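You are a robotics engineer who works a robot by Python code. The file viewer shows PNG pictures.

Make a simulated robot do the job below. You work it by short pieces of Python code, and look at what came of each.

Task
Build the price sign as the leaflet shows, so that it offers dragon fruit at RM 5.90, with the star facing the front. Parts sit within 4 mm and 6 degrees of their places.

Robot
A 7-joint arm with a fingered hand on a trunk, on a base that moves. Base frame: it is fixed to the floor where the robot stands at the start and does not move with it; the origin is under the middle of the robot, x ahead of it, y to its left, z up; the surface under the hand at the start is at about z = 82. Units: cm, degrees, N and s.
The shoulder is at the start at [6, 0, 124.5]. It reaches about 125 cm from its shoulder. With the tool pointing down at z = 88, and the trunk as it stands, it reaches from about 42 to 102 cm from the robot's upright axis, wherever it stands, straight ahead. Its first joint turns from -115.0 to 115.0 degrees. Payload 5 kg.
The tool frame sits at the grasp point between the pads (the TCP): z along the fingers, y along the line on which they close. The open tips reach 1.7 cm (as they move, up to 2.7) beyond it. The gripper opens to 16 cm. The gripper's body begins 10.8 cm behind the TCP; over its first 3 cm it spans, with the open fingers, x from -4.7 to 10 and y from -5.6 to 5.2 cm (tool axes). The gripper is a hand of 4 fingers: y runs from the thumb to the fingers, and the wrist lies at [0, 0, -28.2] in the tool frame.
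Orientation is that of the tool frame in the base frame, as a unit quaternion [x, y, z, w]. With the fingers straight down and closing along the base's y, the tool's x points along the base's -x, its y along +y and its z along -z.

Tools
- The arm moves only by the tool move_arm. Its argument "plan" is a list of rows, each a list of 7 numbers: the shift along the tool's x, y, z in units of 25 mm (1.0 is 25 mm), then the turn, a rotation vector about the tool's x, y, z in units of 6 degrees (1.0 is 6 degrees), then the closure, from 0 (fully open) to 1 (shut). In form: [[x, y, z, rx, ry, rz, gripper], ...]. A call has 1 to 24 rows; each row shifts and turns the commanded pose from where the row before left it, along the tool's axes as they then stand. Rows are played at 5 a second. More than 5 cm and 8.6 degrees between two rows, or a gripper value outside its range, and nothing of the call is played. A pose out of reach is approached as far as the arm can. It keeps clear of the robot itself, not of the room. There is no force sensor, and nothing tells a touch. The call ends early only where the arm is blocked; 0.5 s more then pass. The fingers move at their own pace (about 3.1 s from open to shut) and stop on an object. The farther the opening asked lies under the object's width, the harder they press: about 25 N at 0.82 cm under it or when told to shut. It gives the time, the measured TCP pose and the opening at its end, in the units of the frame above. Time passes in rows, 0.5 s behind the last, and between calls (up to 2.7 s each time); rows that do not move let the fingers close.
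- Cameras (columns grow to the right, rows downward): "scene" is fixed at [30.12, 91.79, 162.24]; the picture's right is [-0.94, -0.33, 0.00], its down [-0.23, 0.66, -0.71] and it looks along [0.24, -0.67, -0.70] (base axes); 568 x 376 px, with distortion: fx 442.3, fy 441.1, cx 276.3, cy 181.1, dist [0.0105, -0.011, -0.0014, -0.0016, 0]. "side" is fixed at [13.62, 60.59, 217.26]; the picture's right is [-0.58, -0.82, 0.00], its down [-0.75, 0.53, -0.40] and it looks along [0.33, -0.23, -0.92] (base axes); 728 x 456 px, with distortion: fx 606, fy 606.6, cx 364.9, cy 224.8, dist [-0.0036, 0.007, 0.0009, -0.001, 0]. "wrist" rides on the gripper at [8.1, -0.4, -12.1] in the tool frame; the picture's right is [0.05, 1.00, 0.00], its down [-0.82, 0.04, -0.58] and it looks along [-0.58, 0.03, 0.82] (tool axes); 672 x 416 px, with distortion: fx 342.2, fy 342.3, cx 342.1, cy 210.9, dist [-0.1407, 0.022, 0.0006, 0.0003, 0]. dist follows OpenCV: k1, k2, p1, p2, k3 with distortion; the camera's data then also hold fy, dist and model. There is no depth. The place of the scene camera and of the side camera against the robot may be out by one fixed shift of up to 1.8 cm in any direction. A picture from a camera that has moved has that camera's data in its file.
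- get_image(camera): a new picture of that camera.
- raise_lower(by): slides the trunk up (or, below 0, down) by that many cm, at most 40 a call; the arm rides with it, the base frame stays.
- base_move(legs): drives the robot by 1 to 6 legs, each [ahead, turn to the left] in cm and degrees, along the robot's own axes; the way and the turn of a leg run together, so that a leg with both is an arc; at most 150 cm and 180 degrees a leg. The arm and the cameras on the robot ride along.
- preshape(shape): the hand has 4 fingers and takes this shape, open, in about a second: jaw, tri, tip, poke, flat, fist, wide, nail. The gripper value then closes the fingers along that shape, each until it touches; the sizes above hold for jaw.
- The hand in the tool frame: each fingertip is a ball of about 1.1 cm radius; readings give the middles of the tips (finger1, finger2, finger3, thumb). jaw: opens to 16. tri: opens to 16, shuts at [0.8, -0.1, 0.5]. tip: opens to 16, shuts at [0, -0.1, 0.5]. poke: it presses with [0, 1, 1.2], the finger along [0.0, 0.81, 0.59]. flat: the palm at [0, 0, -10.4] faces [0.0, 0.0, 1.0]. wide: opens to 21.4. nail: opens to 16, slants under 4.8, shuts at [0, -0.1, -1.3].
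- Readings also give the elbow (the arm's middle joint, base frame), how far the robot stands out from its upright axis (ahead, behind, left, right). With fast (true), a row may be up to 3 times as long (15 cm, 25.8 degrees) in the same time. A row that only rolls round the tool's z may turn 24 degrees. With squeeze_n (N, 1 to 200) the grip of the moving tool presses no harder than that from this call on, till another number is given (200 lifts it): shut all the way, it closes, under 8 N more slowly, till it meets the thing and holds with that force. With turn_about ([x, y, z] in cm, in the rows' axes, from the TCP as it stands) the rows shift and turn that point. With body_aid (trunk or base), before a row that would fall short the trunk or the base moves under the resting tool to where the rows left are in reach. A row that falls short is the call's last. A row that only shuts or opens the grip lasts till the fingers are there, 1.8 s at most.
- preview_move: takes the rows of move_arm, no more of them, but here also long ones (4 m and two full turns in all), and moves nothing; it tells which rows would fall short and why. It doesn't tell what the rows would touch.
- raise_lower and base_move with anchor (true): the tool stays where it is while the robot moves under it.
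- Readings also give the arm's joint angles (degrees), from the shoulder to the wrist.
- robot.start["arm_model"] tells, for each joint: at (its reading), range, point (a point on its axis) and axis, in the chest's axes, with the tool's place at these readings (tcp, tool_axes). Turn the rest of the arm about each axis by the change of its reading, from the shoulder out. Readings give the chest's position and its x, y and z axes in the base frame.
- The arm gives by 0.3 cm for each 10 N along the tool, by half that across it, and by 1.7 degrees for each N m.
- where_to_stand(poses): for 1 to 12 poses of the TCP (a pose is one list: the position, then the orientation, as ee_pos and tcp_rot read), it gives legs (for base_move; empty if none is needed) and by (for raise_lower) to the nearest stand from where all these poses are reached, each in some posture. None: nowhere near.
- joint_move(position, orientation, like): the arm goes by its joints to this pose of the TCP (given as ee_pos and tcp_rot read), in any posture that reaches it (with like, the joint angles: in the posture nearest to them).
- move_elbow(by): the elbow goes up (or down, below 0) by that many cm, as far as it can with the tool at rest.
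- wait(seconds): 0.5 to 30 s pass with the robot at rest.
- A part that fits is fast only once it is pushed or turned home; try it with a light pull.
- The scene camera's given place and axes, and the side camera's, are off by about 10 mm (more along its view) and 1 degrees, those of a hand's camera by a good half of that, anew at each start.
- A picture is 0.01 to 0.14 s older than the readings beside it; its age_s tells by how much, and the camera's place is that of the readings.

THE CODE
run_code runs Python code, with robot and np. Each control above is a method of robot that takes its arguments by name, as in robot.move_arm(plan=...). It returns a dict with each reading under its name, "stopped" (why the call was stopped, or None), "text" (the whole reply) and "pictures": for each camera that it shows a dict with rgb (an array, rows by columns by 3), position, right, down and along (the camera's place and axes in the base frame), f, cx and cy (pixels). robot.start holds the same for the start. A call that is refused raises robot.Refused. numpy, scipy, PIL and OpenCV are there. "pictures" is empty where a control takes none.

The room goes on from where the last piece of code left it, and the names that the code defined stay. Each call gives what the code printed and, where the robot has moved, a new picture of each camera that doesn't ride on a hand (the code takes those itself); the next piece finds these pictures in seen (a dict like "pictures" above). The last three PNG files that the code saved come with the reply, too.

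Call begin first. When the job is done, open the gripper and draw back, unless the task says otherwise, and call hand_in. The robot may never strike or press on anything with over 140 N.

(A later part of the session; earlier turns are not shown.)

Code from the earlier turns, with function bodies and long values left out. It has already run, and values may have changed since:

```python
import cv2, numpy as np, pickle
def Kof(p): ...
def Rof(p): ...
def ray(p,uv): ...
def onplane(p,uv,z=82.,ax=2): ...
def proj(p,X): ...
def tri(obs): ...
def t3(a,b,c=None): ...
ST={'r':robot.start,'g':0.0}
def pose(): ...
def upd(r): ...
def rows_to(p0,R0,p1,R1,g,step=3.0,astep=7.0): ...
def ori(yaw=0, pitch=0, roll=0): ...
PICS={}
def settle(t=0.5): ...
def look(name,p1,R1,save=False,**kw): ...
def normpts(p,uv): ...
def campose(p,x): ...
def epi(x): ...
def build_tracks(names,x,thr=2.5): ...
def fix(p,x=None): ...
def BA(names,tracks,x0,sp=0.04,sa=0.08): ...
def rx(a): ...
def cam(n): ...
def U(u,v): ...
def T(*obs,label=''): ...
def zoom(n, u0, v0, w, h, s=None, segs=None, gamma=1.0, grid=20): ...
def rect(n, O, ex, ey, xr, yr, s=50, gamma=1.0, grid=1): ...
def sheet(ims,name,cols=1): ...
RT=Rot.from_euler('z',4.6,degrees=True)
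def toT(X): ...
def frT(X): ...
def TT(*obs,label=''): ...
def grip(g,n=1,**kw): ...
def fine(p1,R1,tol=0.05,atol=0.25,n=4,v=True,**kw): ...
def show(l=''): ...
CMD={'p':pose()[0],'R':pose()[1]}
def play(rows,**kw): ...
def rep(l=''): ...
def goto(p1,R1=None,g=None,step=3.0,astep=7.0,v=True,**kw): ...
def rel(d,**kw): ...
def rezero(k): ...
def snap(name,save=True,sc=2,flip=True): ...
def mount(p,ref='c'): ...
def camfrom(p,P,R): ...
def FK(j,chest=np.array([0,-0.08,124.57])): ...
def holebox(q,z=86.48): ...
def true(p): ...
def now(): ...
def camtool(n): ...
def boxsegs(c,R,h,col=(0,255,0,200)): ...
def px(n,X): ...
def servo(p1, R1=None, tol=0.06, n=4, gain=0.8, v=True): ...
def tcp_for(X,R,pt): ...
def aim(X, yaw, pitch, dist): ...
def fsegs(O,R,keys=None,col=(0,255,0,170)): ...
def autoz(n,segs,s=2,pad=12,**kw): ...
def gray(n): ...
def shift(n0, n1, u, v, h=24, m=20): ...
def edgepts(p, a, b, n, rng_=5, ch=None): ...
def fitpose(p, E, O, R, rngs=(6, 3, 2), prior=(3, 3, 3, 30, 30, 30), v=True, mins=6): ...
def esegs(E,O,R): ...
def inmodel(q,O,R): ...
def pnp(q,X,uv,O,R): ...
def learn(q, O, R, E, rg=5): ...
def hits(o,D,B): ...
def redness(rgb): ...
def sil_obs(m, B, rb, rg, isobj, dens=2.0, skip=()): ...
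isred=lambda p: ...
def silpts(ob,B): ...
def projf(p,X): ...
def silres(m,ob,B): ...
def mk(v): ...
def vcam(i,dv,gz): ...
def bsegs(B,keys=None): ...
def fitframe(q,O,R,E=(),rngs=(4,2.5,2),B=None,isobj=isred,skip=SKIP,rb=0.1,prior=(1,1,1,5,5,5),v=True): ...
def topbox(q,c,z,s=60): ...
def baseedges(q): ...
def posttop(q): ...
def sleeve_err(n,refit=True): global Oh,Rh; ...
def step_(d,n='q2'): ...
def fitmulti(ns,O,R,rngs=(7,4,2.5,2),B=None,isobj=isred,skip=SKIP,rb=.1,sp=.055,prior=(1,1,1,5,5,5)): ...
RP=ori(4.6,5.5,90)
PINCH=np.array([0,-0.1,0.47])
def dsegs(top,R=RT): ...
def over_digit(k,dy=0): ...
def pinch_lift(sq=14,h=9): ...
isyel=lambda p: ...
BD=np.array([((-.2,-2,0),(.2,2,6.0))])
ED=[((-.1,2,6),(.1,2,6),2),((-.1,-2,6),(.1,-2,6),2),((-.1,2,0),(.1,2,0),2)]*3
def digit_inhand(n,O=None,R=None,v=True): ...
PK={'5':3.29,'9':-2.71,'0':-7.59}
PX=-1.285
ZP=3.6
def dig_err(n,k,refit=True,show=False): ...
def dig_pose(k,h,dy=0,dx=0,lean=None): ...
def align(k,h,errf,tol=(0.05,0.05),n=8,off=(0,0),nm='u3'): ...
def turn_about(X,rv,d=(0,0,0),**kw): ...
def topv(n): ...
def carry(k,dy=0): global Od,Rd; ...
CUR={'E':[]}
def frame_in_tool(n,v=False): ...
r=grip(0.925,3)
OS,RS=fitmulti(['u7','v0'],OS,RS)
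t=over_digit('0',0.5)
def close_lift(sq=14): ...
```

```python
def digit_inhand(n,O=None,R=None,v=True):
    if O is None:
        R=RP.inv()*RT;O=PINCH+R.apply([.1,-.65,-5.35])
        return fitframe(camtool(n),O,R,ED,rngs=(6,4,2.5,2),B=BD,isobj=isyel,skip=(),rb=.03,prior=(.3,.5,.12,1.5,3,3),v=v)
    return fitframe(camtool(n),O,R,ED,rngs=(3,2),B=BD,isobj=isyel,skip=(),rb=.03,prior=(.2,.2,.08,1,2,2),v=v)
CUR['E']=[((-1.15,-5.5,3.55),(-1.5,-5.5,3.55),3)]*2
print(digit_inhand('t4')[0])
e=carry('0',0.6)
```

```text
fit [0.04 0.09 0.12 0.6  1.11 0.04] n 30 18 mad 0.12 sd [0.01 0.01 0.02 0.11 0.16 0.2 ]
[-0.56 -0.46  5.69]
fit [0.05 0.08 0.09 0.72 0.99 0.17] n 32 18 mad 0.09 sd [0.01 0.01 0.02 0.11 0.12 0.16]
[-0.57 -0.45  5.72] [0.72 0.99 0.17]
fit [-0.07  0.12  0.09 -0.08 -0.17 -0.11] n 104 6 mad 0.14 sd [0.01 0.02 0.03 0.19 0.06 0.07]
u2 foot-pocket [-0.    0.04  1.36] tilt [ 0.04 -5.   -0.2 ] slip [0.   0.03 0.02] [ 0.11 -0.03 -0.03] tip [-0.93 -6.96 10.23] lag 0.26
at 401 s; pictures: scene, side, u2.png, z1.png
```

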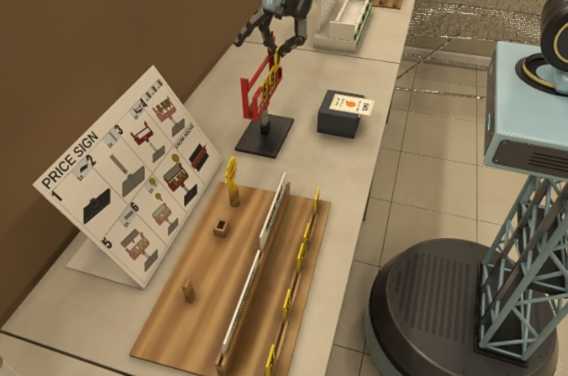

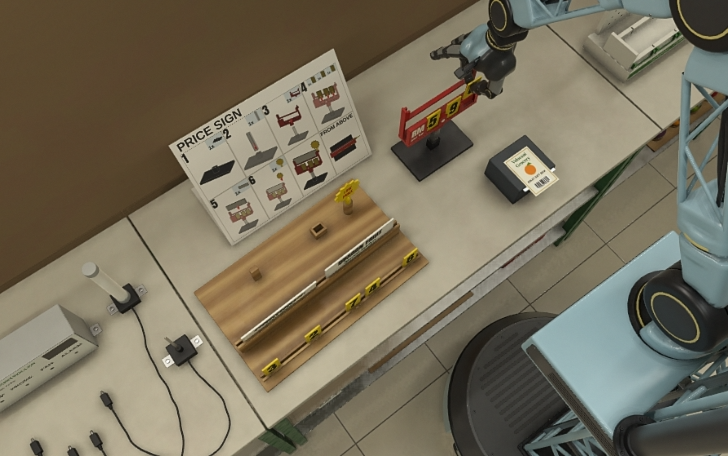

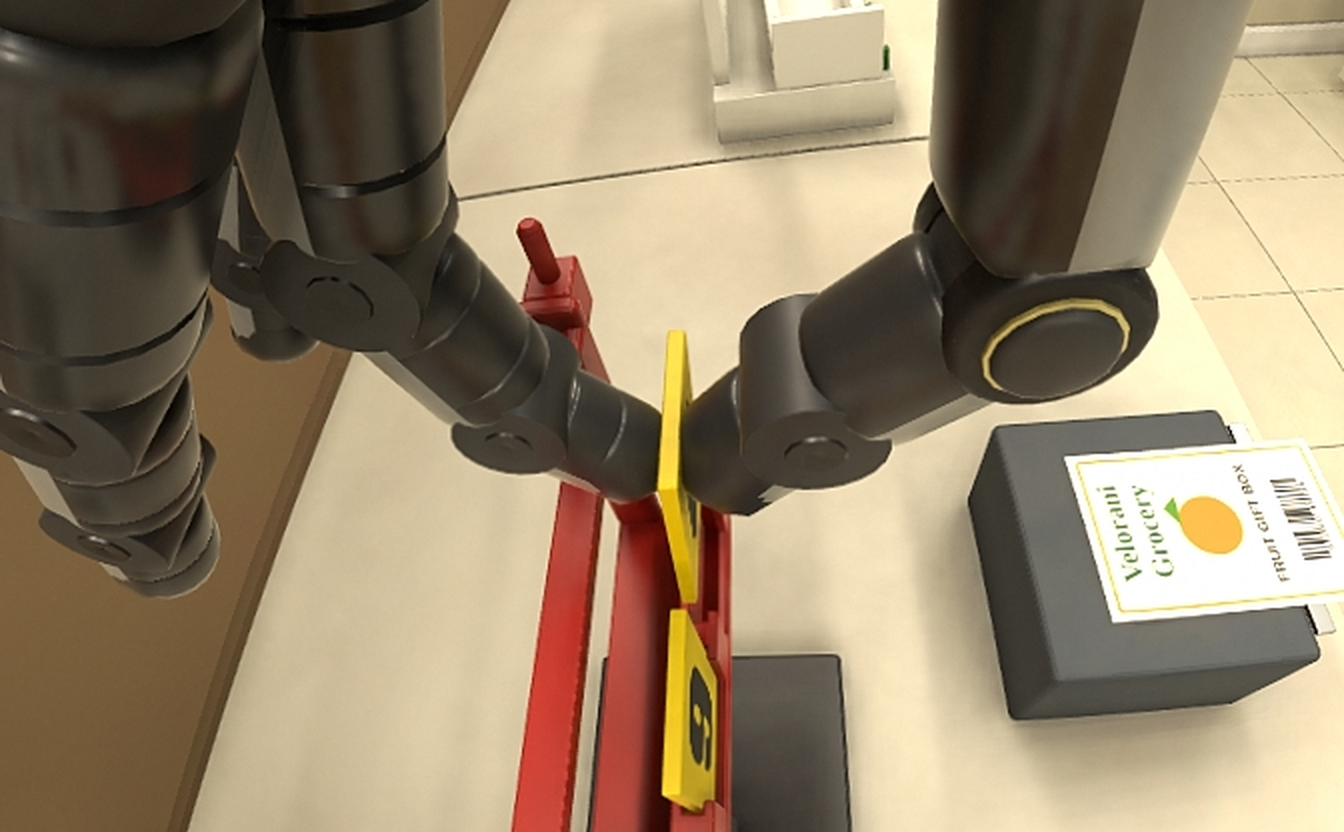

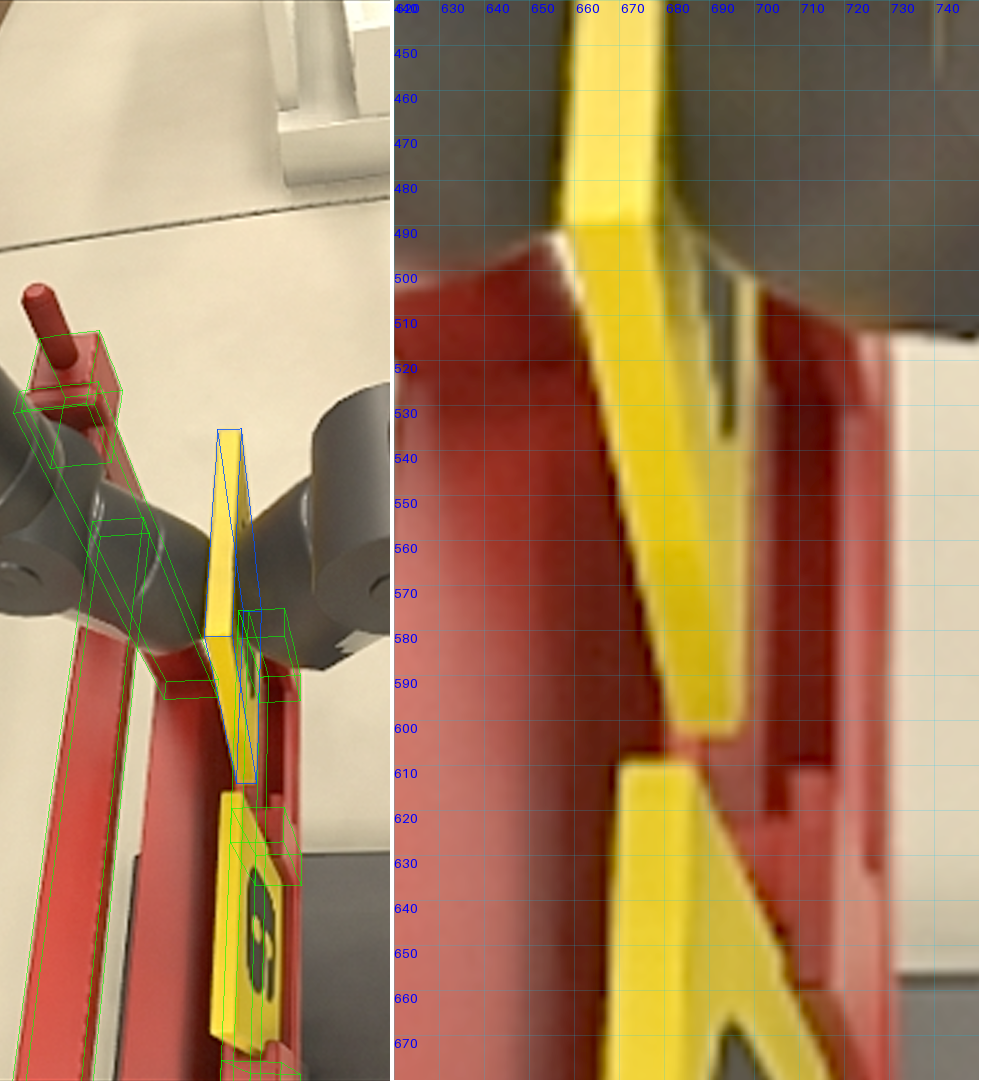

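```python
CUR['E']=[((-1.4,-5.5,3.55),(-1.52,-5.5,3.55),2)]
rel(RS.apply([0,0,-0.9]),step=.3,v=False)
print(align('0',0.22,dig_err,off=(0,0.03)));ims=[zoom('u3',660,575,70,60,6,grid=10,gamma=.7)]
for dz in(-0.35,-0.25):
    rel([0,0,dz],step=.2,v=False);snap('u4',False);e=dig_err('u4','0');print(topv('u4'));ims.append(zoom('u4',660,575,70,60,6,grid=10,gamma=.7))
sheet(ims,'z1',3)
```

```text
u3 foot-pocket [ 0.07 -0.1   0.33] tilt [-0.11 -4.97 -0.29] slip [-0.    0.01  0.02] [ 0.09  0.04 -0.1 ] tip [-0.85 -7.09  9.2 ] lag 0.12
u3 foot-pocket [-0.07  0.2   0.32] tilt [-0.22 -5.1  -0.38] slip [-0.    0.02  0.02] [0.1  0.02 0.01] tip [-1.01 -6.78  9.19] lag -0.02
u3 foot-pocket [-0.08  0.19  0.28] tilt [-0.15 -5.08 -0.36] slip [-0.    0.01  0.02] [ 0.09  0.01 -0.02] tip [-1.01 -6.79  9.15] lag 0.0
u3 foot-pocket [-0.1  -0.06  0.2 ] tilt [-0.05 -4.95 -0.28] slip [0.   0.02 0.01] [ 0.21 -0.02  0.03] tip [-1.02 -7.05  9.07] lag 0.18
u3 foot-pocket [ 0.   -0.04  0.19] tilt [-0.09 -4.97 -0.3 ] slip [0.   0.02 0.02] [ 0.1  -0.05  0.05] tip [-0.92 -7.02  9.05] lag 0.12
u3 foot-pocket [ 0.04 -0.08  0.22] tilt [ 0.01 -4.91 -0.21] slip [-0.    0.01  0.02] [ 0.05 -0.01 -0.02] tip [-0.88 -7.08  9.09] lag 0.11
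u3 foot-pocket [ 0.04 -0.08  0.23] tilt [-0.05 -4.89 -0.24] slip [-0.    0.02  0.01] [ 0.1   0.03 -0.06] tip [-0.87 -7.07  9.09] lag 0.11
u3 foot-pocket [ 0.04 -0.08  0.22] tilt [-0.03 -4.9  -0.24] slip [-0.    0.02  0.02] [ 0.05 -0.01  0.01] tip [-0.87 -7.07  9.09] lag 0.11
u3 foot-pocket [ 0.04 -0.08  0.23] tilt [-0.03 -4.9  -0.24] slip [-0.    0.02  0.01] [0.09 0.02 0.01] tip [-0.88 -7.07  9.1 ] lag 0.11
False
u4 foot-pocket [-0.05  0.07 -0.12] tilt [-0.05 -4.84 -0.28] slip [ 0.   -0.01 -0.  ] [ 0.03 -0.02  0.  ] tip [-0.95 -6.92  8.75] lag 0.12
[np.float64(0.38), np.float64(0.12)]
u4 foot-pocket [-0.01  0.09 -0.24] tilt [-0.02 -5.24 -0.64] slip [-0.    0.02  0.01] [0.23 0.05 0.08] tip [-0.95 -6.91  8.63] lag 0.18
[np.float64(0.38), np.float64(0.12)]
at 407 s; pictures: scene, side, z1.png
```

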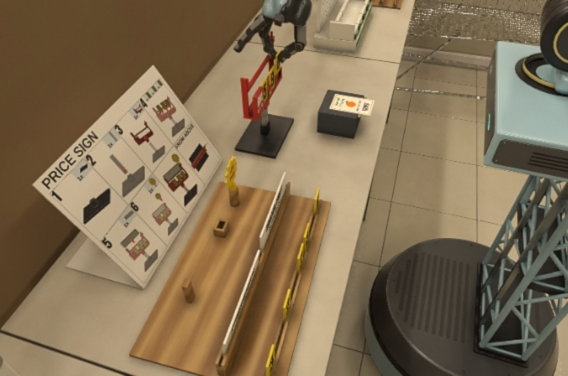

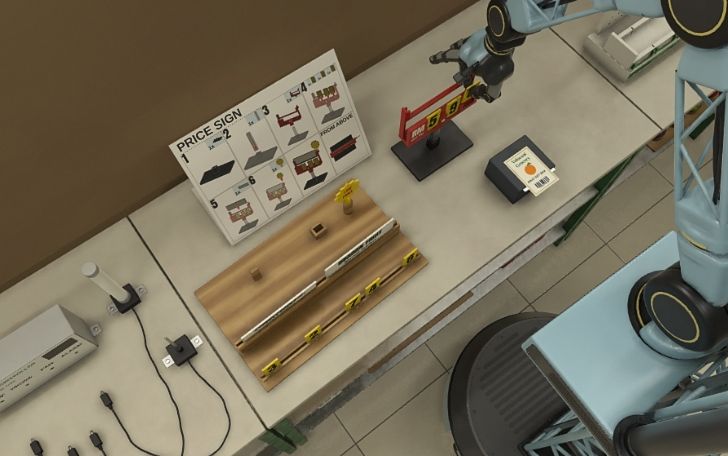

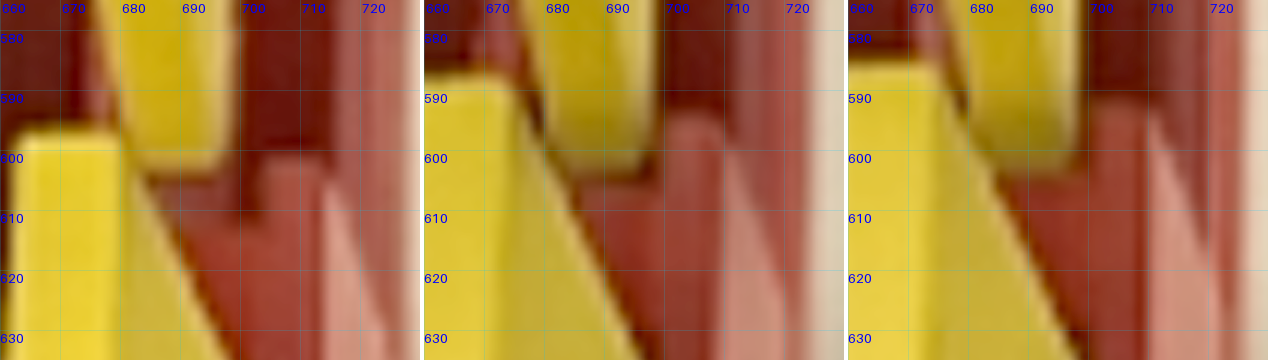

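```python
ims=[]
for dz in(-0.2,-0.2):
    rel([0.02,-0.02,dz],step=.1,v=False);snap('u5',False);e=dig_err('u5','0');print(topv('u5'),true(PICS['u5'])[0]);ims.append(zoom('u5',660,575,70,60,6,grid=10,gamma=.7))
sheet(ims,'z1',3)
```

```text
u5 foot-pocket [-0.03  0.13 -0.42] tilt [-0.01 -4.81 -0.72] slip [ 0.01 -0.09 -0.04] [-0.54 -0.04 -0.12] tip [-0.93 -6.87  8.44] lag 0.17
[np.float64(0.12), np.float64(0.12)] [ 68.13  -6.77 103.98]
u5 foot-pocket [-0.01  0.04 -0.69] tilt [-0.07 -5.14 -0.59] slip [ 0.04 -0.16 -0.11] [-0.61 -0.21 -0.24] tip [-0.95 -6.95  8.18] lag 0.12
[np.float64(0.5), np.float64(0.0)] [ 68.27  -6.99 103.73]
at 409 s; pictures: scene, side, z1.png
```

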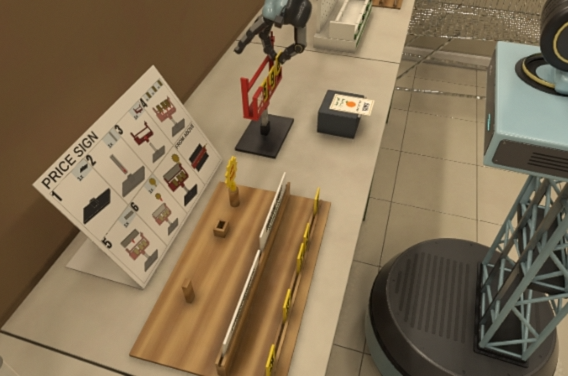

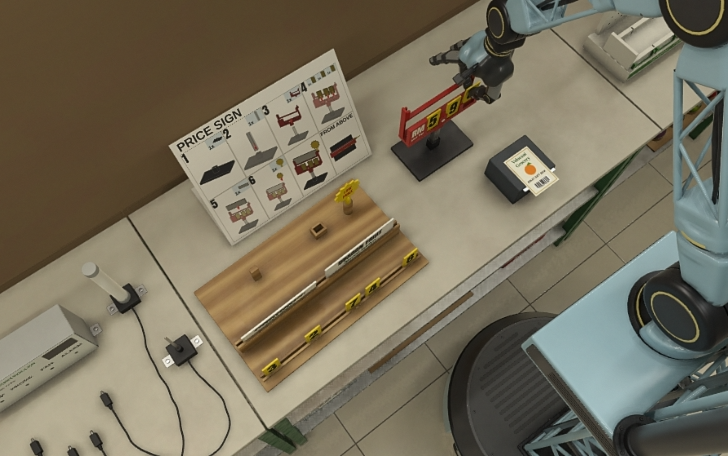

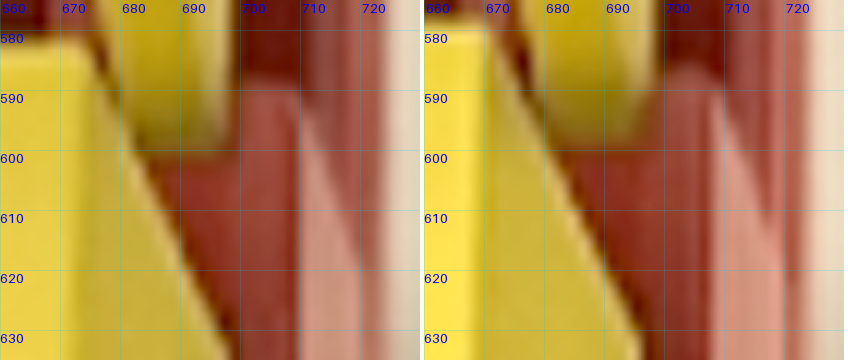

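```python
piv=OS+RS.apply([PX,PK['0'],ZP-0.4])
turn_about(piv,RS.apply([0,-1.5,0]),(0.05,0,-0.22),step=.12);snap('u6',False);e=dig_err('u6','0');print(topv('u6'))
r=grip(0.945,3);print(r['fingertips'],r['grip_width']);settle();snap('u7');Of,Rf=frame_in_tool('u7',True)
```

```text
u6 foot-pocket [ 0.06 -0.02 -1.1 ] tilt [ 0.26 -6.34 -0.35] slip [-0.03  0.05  0.03] [0.32 0.41 0.5 ] tip [-0.99 -7.04  7.78] lag 0.11
[np.float64(0.25), np.float64(0.12)]
[[3.04, 12.26, -1.29], [-0.07, 1.48, 0.62], [-3.02, 12.18, -1.21], [0.0, -1.65, 0.45]] 0.82
fit [ 0.01 -0.01  0.05  0.03  0.1   0.09] n 97 1 mad 0.15 sd [0.01 0.04 0.03 0.19 0.06 0.1 ]
at 412 s; pictures: scene, side, u7.png
```

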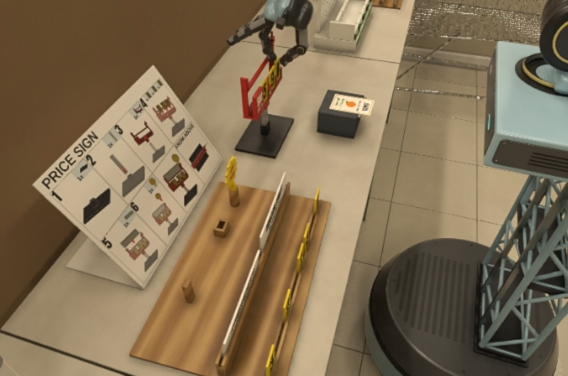

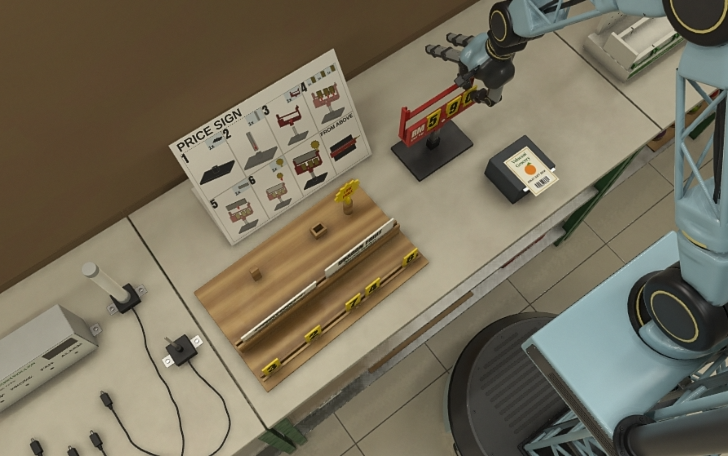

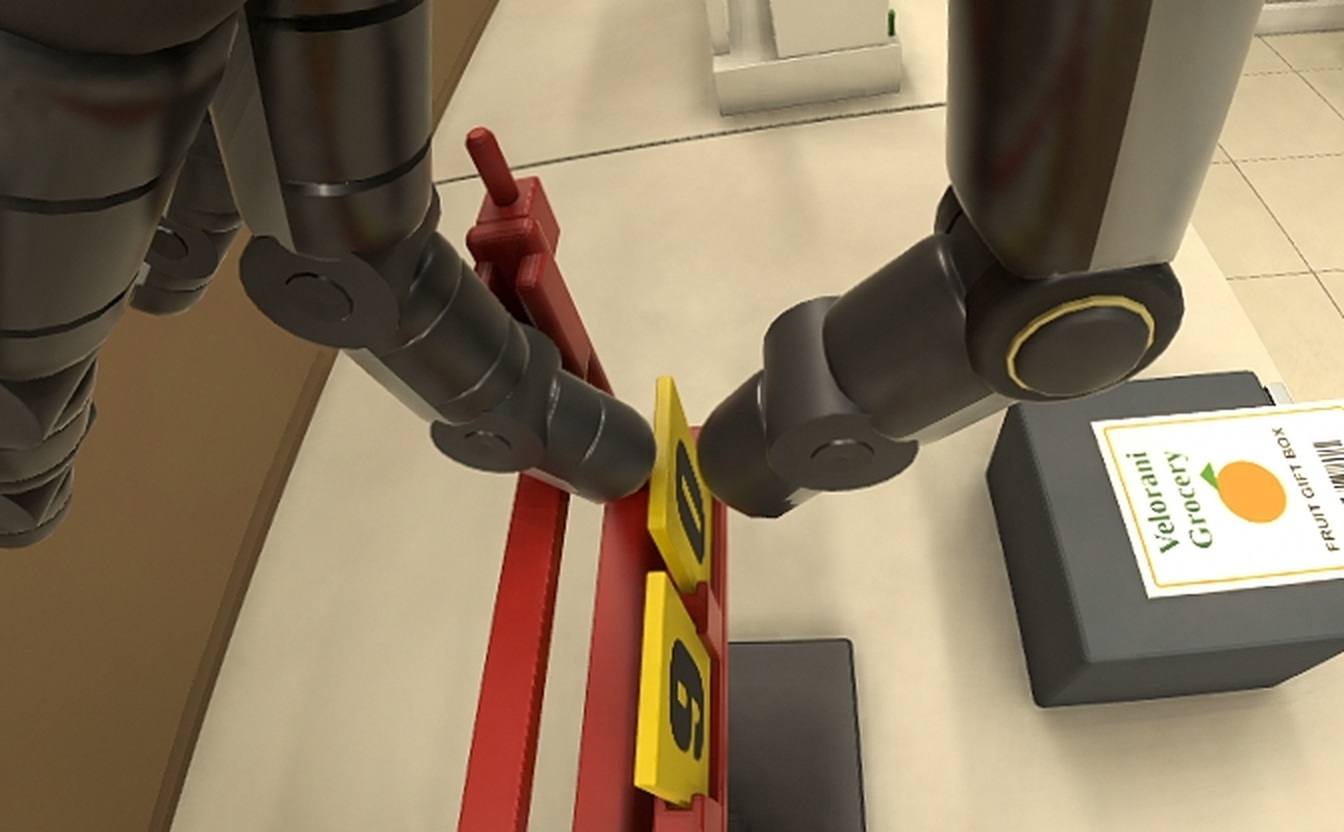

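```python
rel([-0.4,0.1,1.5],step=.6,v=False);goto(CMD['p']+[-1.5,0.5,8],g=0.86,step=2,v=False);settle();snap('v0',False)
goto([63,-2,115],ori(1.8,0,60),v=False)
r=upd(robot.preshape(shape='jaw'));ST['g']=0
look('s1',[67,-1,113.5],ori(1.8,-25,0))
look('s2',[57,0,106],ori(1.8,25,0),True)
OS,RS=fitmulti(['v0','s1','s2'],OS,RS)
ms1=inmodel(cam('s1'),OS,RS);ms2=inmodel(cam('s2'),OS,RS)
sheet([rect(ms2,[-1.49,0,0],[0,-1,0],[0,0,1],(-11,11),(-0.5,8),62,grid=1,gamma=.9),rect(ms1,[0,0,10.9],[0,-1,0],[1,0,0],(-11.5,13),(-1,3),56,grid=.5,gamma=.8)],'z1')
```

```text
s1 [ 66.9   -0.92 113.58] [10.1, 36.6, 13.8, 89.5, -7.6, 80.1, -85.6]
s2 [ 56.92  -0.19 106.13] [3.6, 13.7, 3.3, 141.8, -15.6, -0.2, -76.5]
pose [69.95  0.18 95.29] rot vs base [-0.13 -0.05  0.19] n [113, 197, 268] mad 0.19
at 423 s; pictures: scene, side, s2.png, z1.png
```

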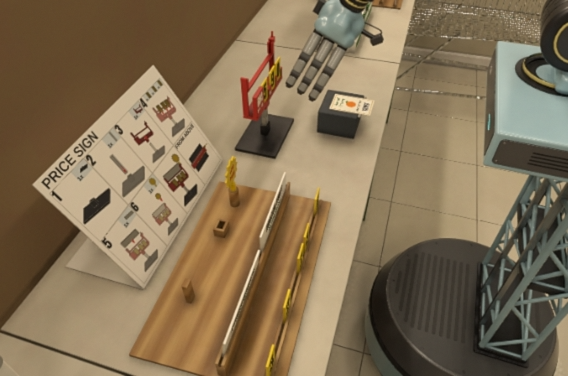

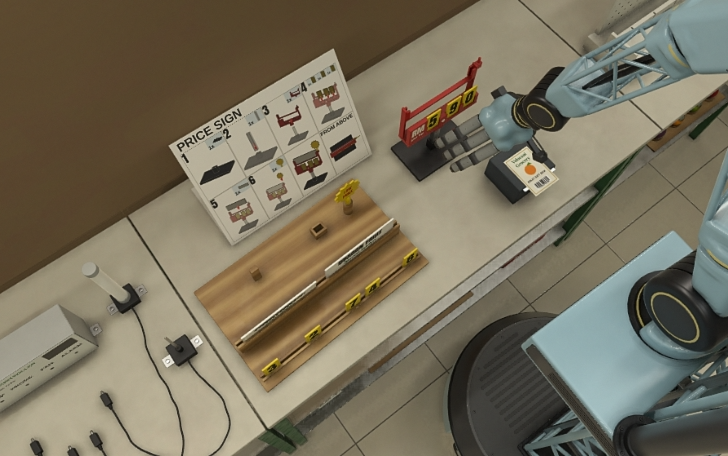

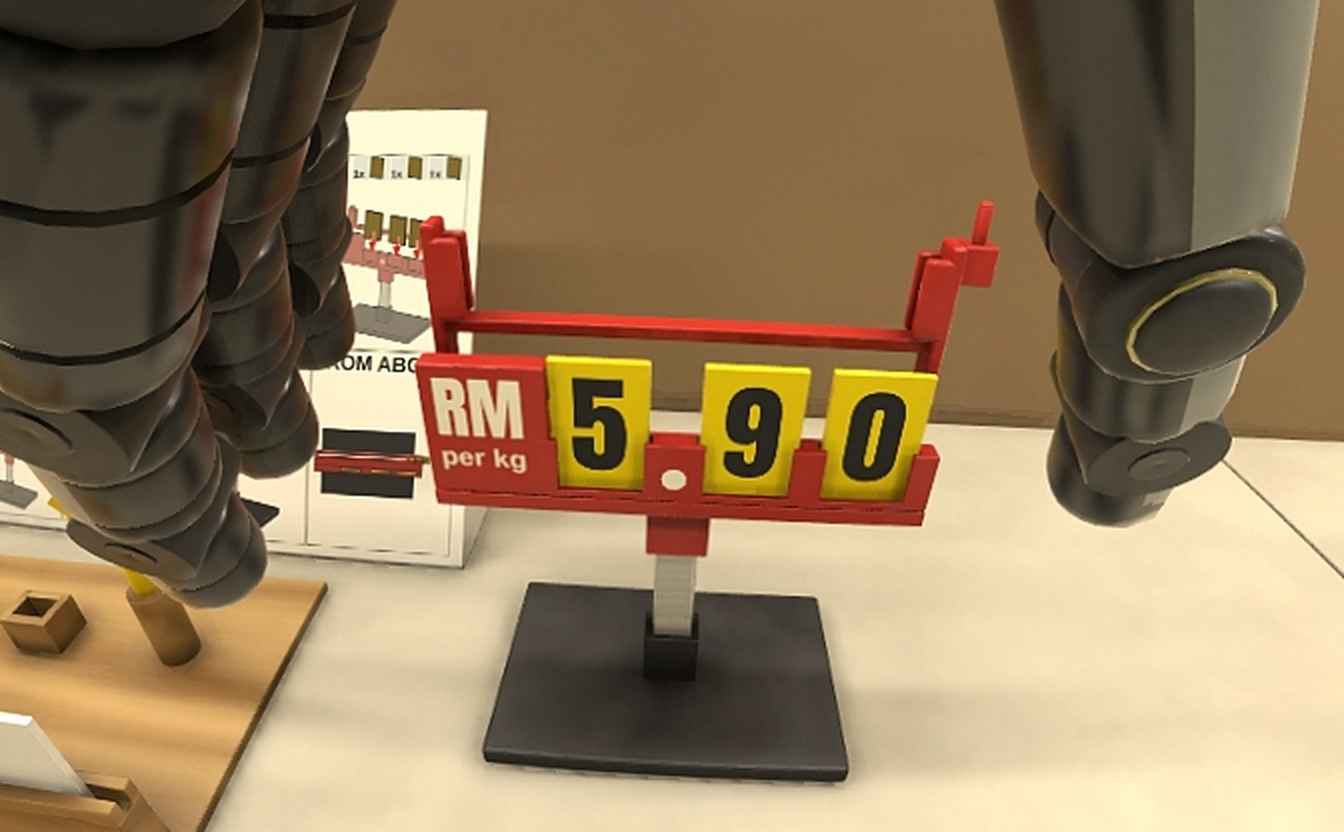

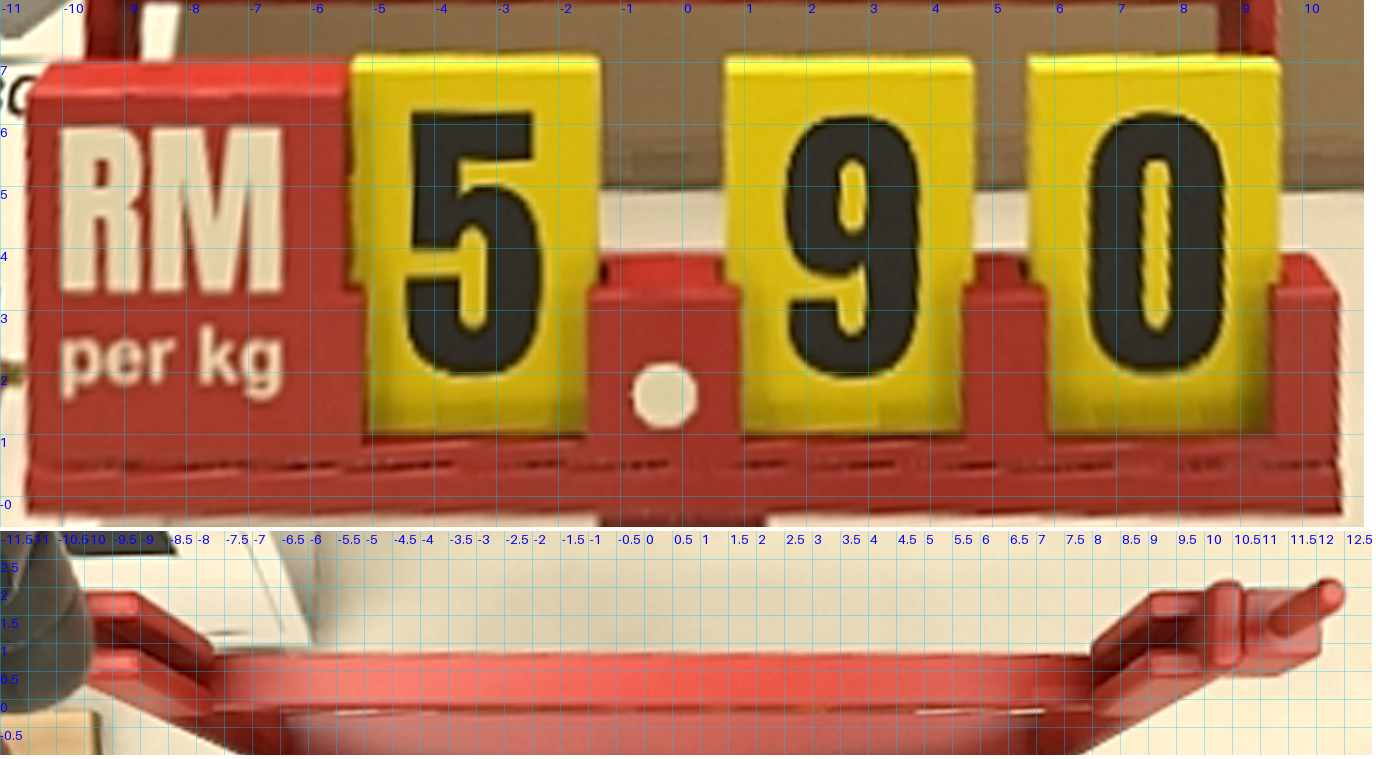

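```python
goto([56,12,112],ori(4.6,5,0),v=False)
look('w1',[49,31,102],ori(4.6,12,0),True)
look('w2',[60,28,103],ori(4.6,8,0))
look('w3',[60,24,104],ori(60,0,0),True)
look('w4',[56,33,104],ori(4.6,-25,0))
look('w5',[64,30,104],ori(4.6,0,60))
ex=RT.apply([0,-1,0])
sheet([rect('w1',frT([-11.5,0,0]),ex,[0,0,1],(9,32),(85,94),60),rect('w4',frT([0,0,92.42]),ex,RT.apply([1,0,0]),(9,32),(-12.5,-10),60,grid=.5)],'z1')
```

```text
w1 [ 48.82  30.89 102.05] [-36.3, 22.9, 3.3, 130.5, -26.1, 18.5, -31.0]
w2 [ 59.84  27.85 103.13] [-18.9, 28.6, 12.0, 117.4, -19.0, 28.4, -49.1]
w3 [ 59.97  24.01 104.07] [1.2, 32.4, 31.5, 113.8, -25.3, 40.8, -104.0]
w4 [ 56.11  32.79 104.09] [-12.8, 42.1, 22.4, 95.9, -3.7, 67.0, -59.7]
w5 [ 63.98  30.04 104.19] [-25.5, 33.6, 2.3, 104.2, -1.7, 42.4, -5.9]
at 439 s; pictures: scene, side, w1.png, w3.png, z1.png
```

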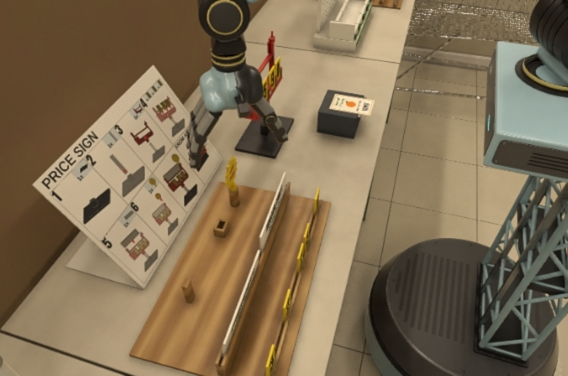

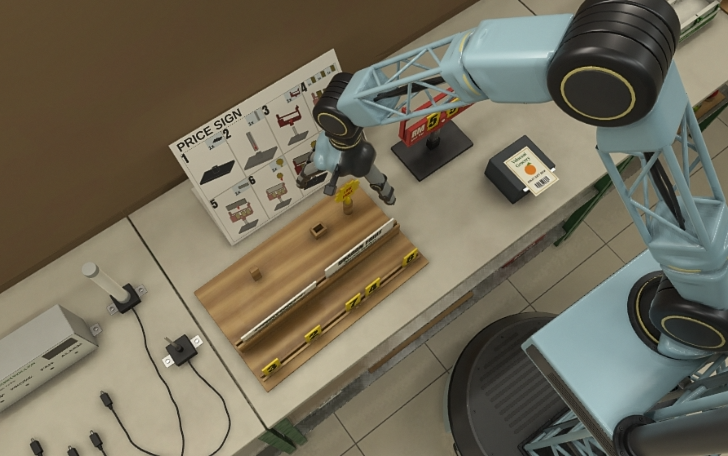

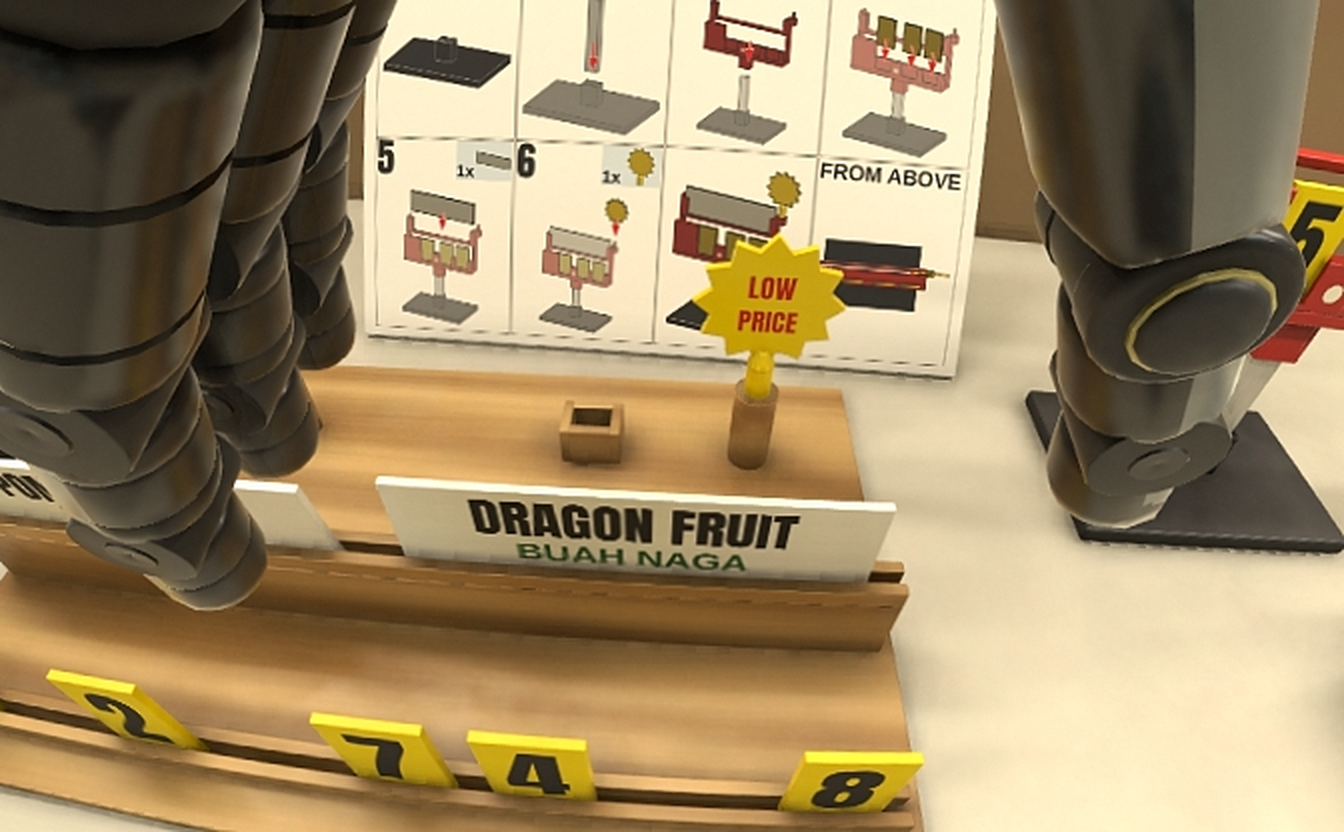

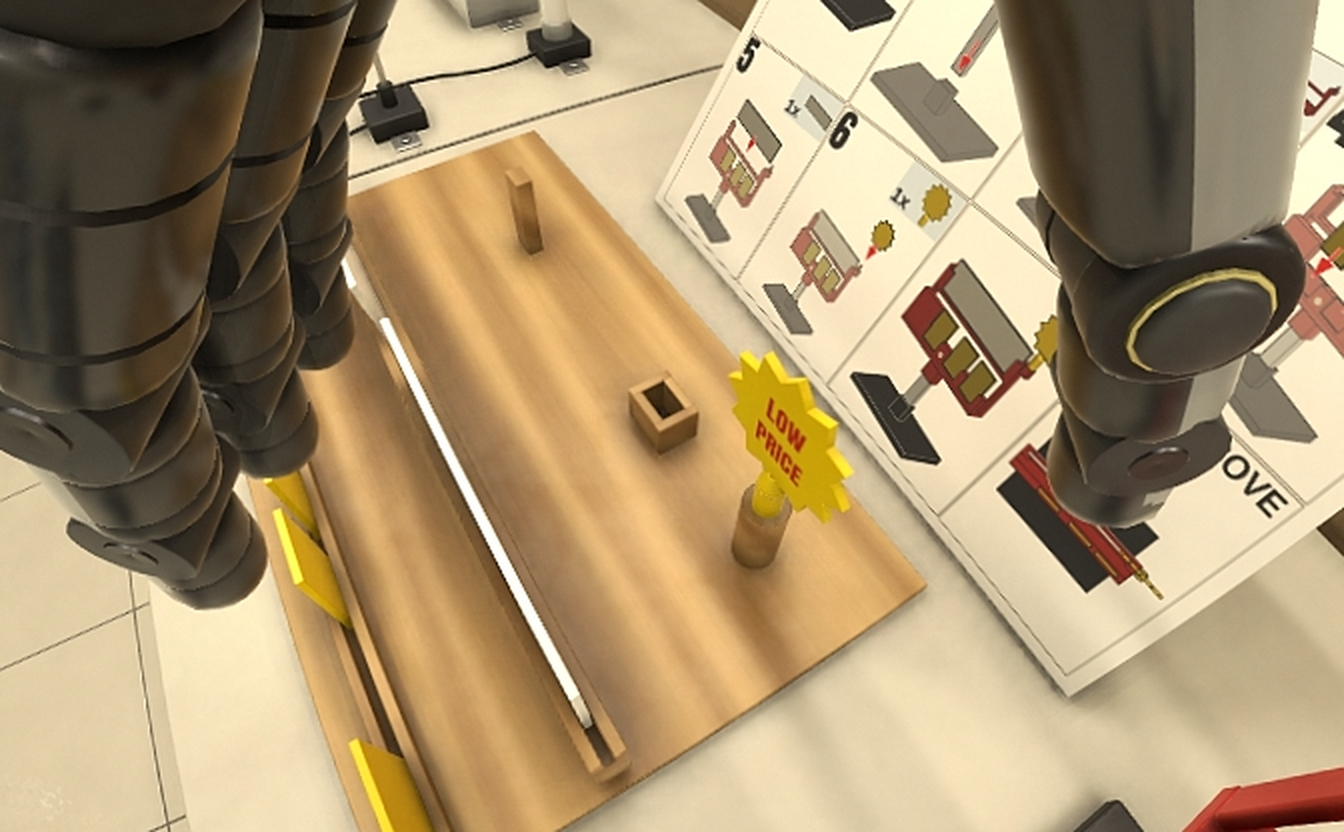

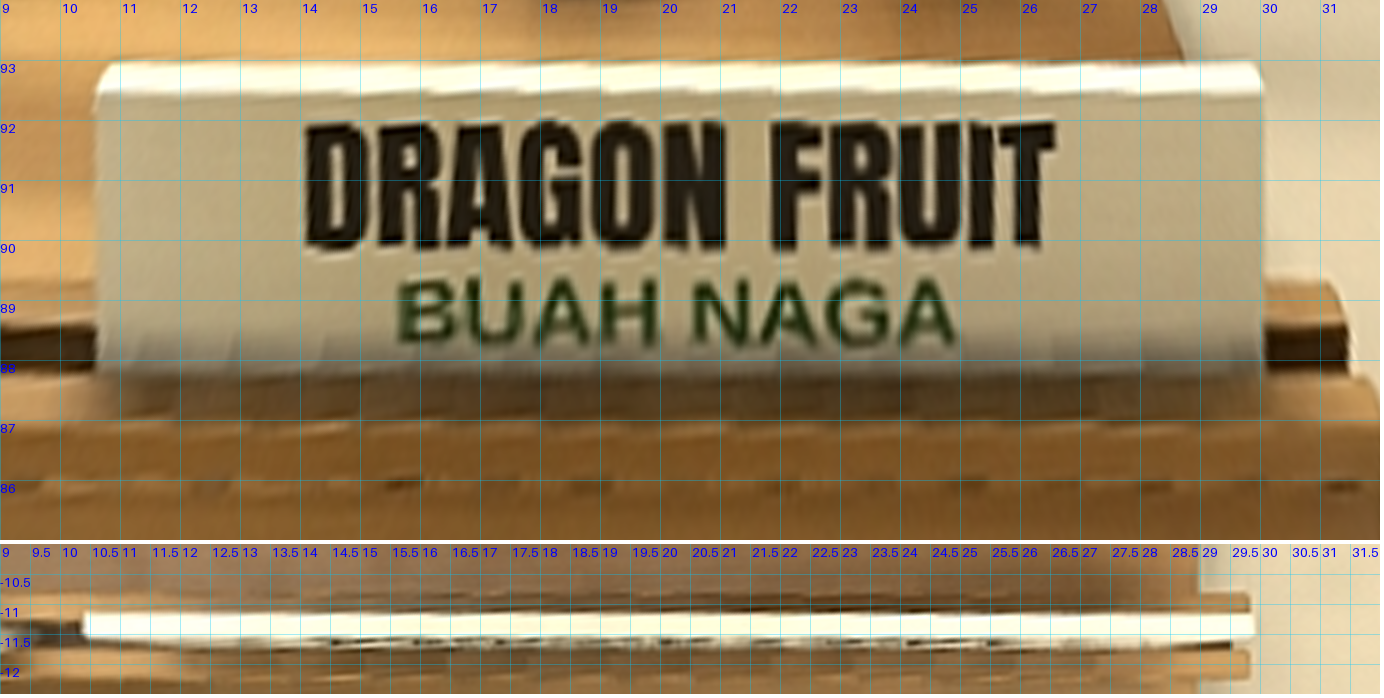

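```python
CT=frT([-11.33,-20.17,92.45]);RP=ori(4.6,5,90)
t=tcp_for(CT+[0,0,-1.2],RP,PINCH)
goto([58,32,106],RP,g=0.8,v=False);goto(t+[0,0,6],RP,v=False);settle();snap('x1',False)
goto(t+[0,0,-0.05],RP,step=1,v=False);settle();snap('x2');print(t,true(PICS['x2'])[0],pose()[0])
S=boxsegs(CT-[0,0,2.7],RT,np.array([.22,9.76,2.7]))
sheet([zoom(n,620,100,140,732,1.6,segs=S,grid=40) for n in('x1','x2')]+[zoom('x1',660,200,80,200,5,segs=S,grid=10),zoom('x2',660,110,80,200,5,segs=S,grid=10)],'z1',4)
```

```text
[55.38 32.99 91.73] [55.06 32.88 91.84] [55.35 32.95 91.87]
at 445 s; pictures: scene, side, x2.png, z1.png
```

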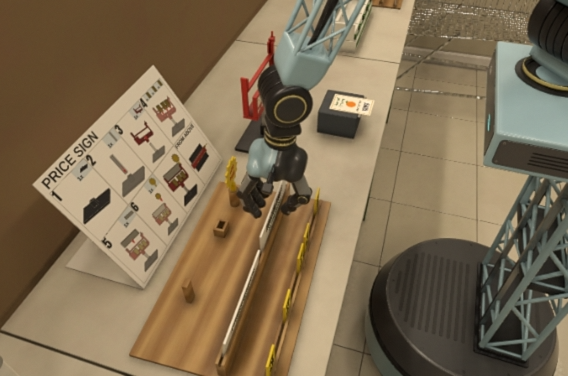

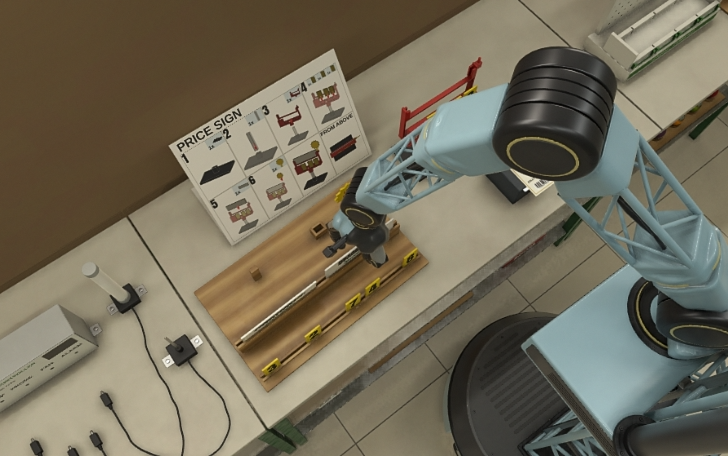

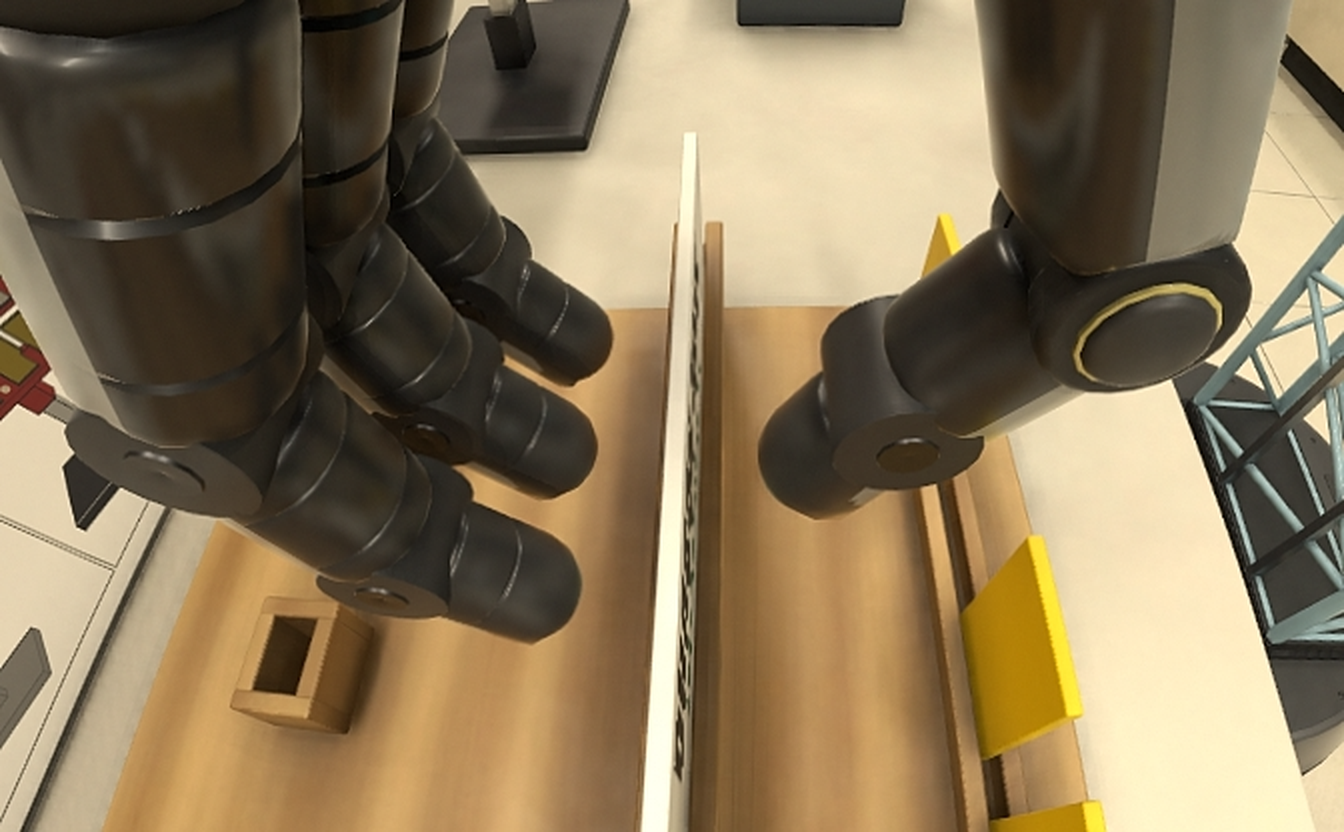

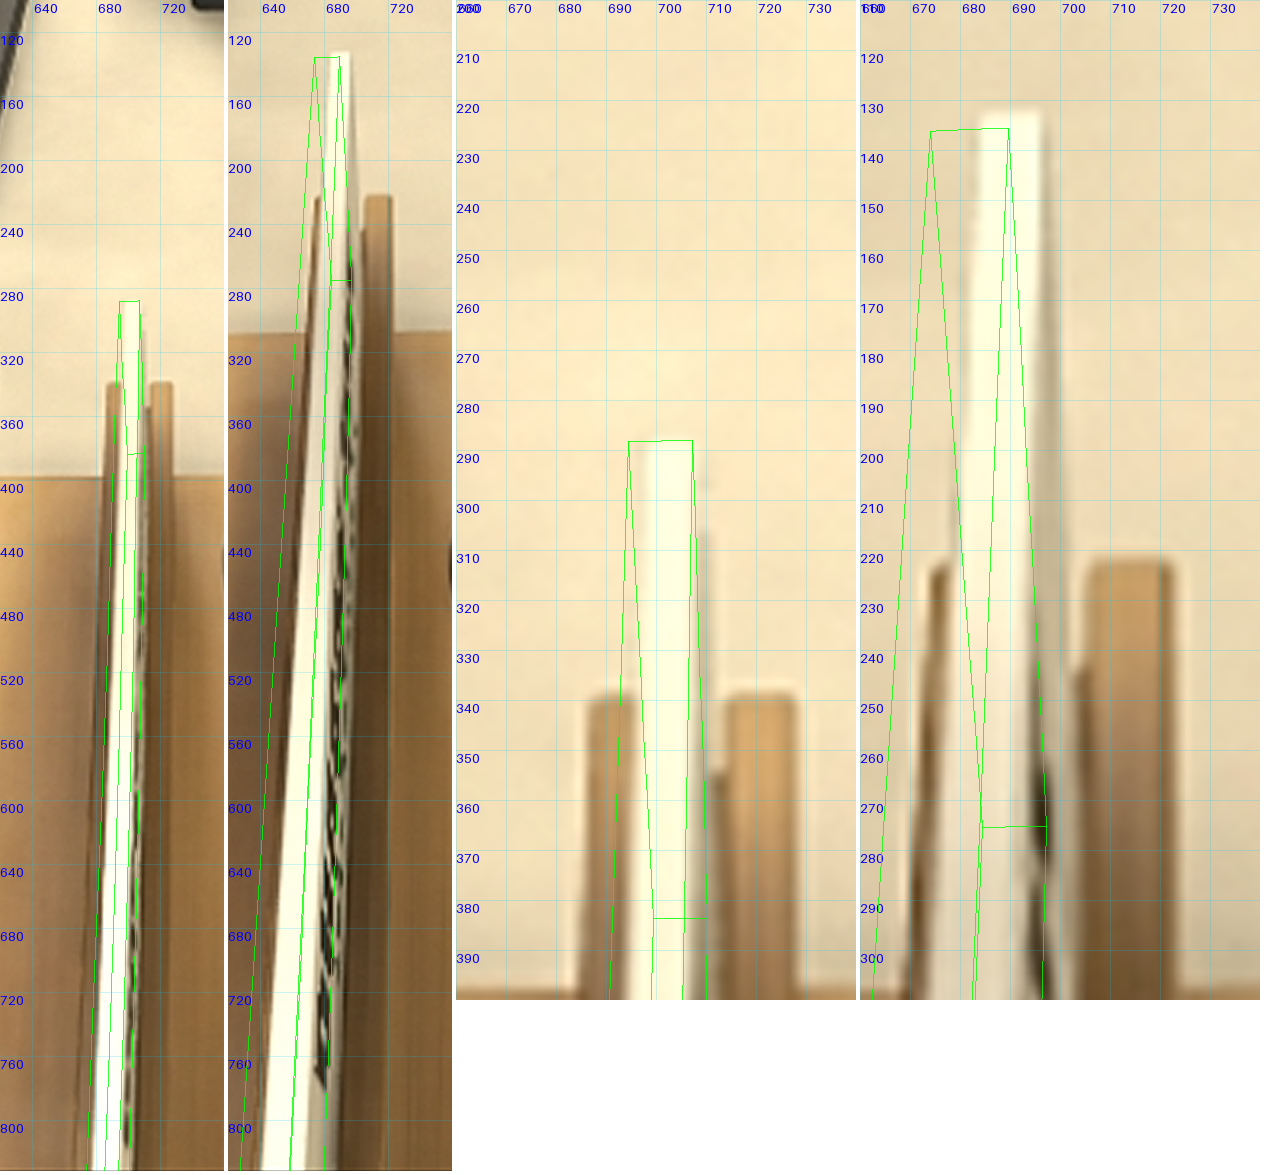

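```python
grip(0.9,1);r=grip(1.0,3,squeeze_n=20);print(r['fingertips'],r['grip_width']);settle();snap('x3',False);print(true(PICS['x3'])[0],pose()[0])
rel([0,0,2],step=.5,v=False);snap('x4',False)
rel([0,0,9],step=1.5,v=False);settle();snap('x5')
sheet([zoom(n,660,110,80,220,4.2,grid=10) for n in('x2','x3','x4','x5')],'z1',4)
```

```text
[[2.96, 0.92, 0.64], [0.0, 0.81, 0.62], [-3.02, 0.98, 0.57], [0.02, -1.34, 0.25]] 0.09
[55.06 32.88 91.84] [55.37 32.96 91.86]
at 452 s; pictures: scene, side, x5.png, z1.png
```

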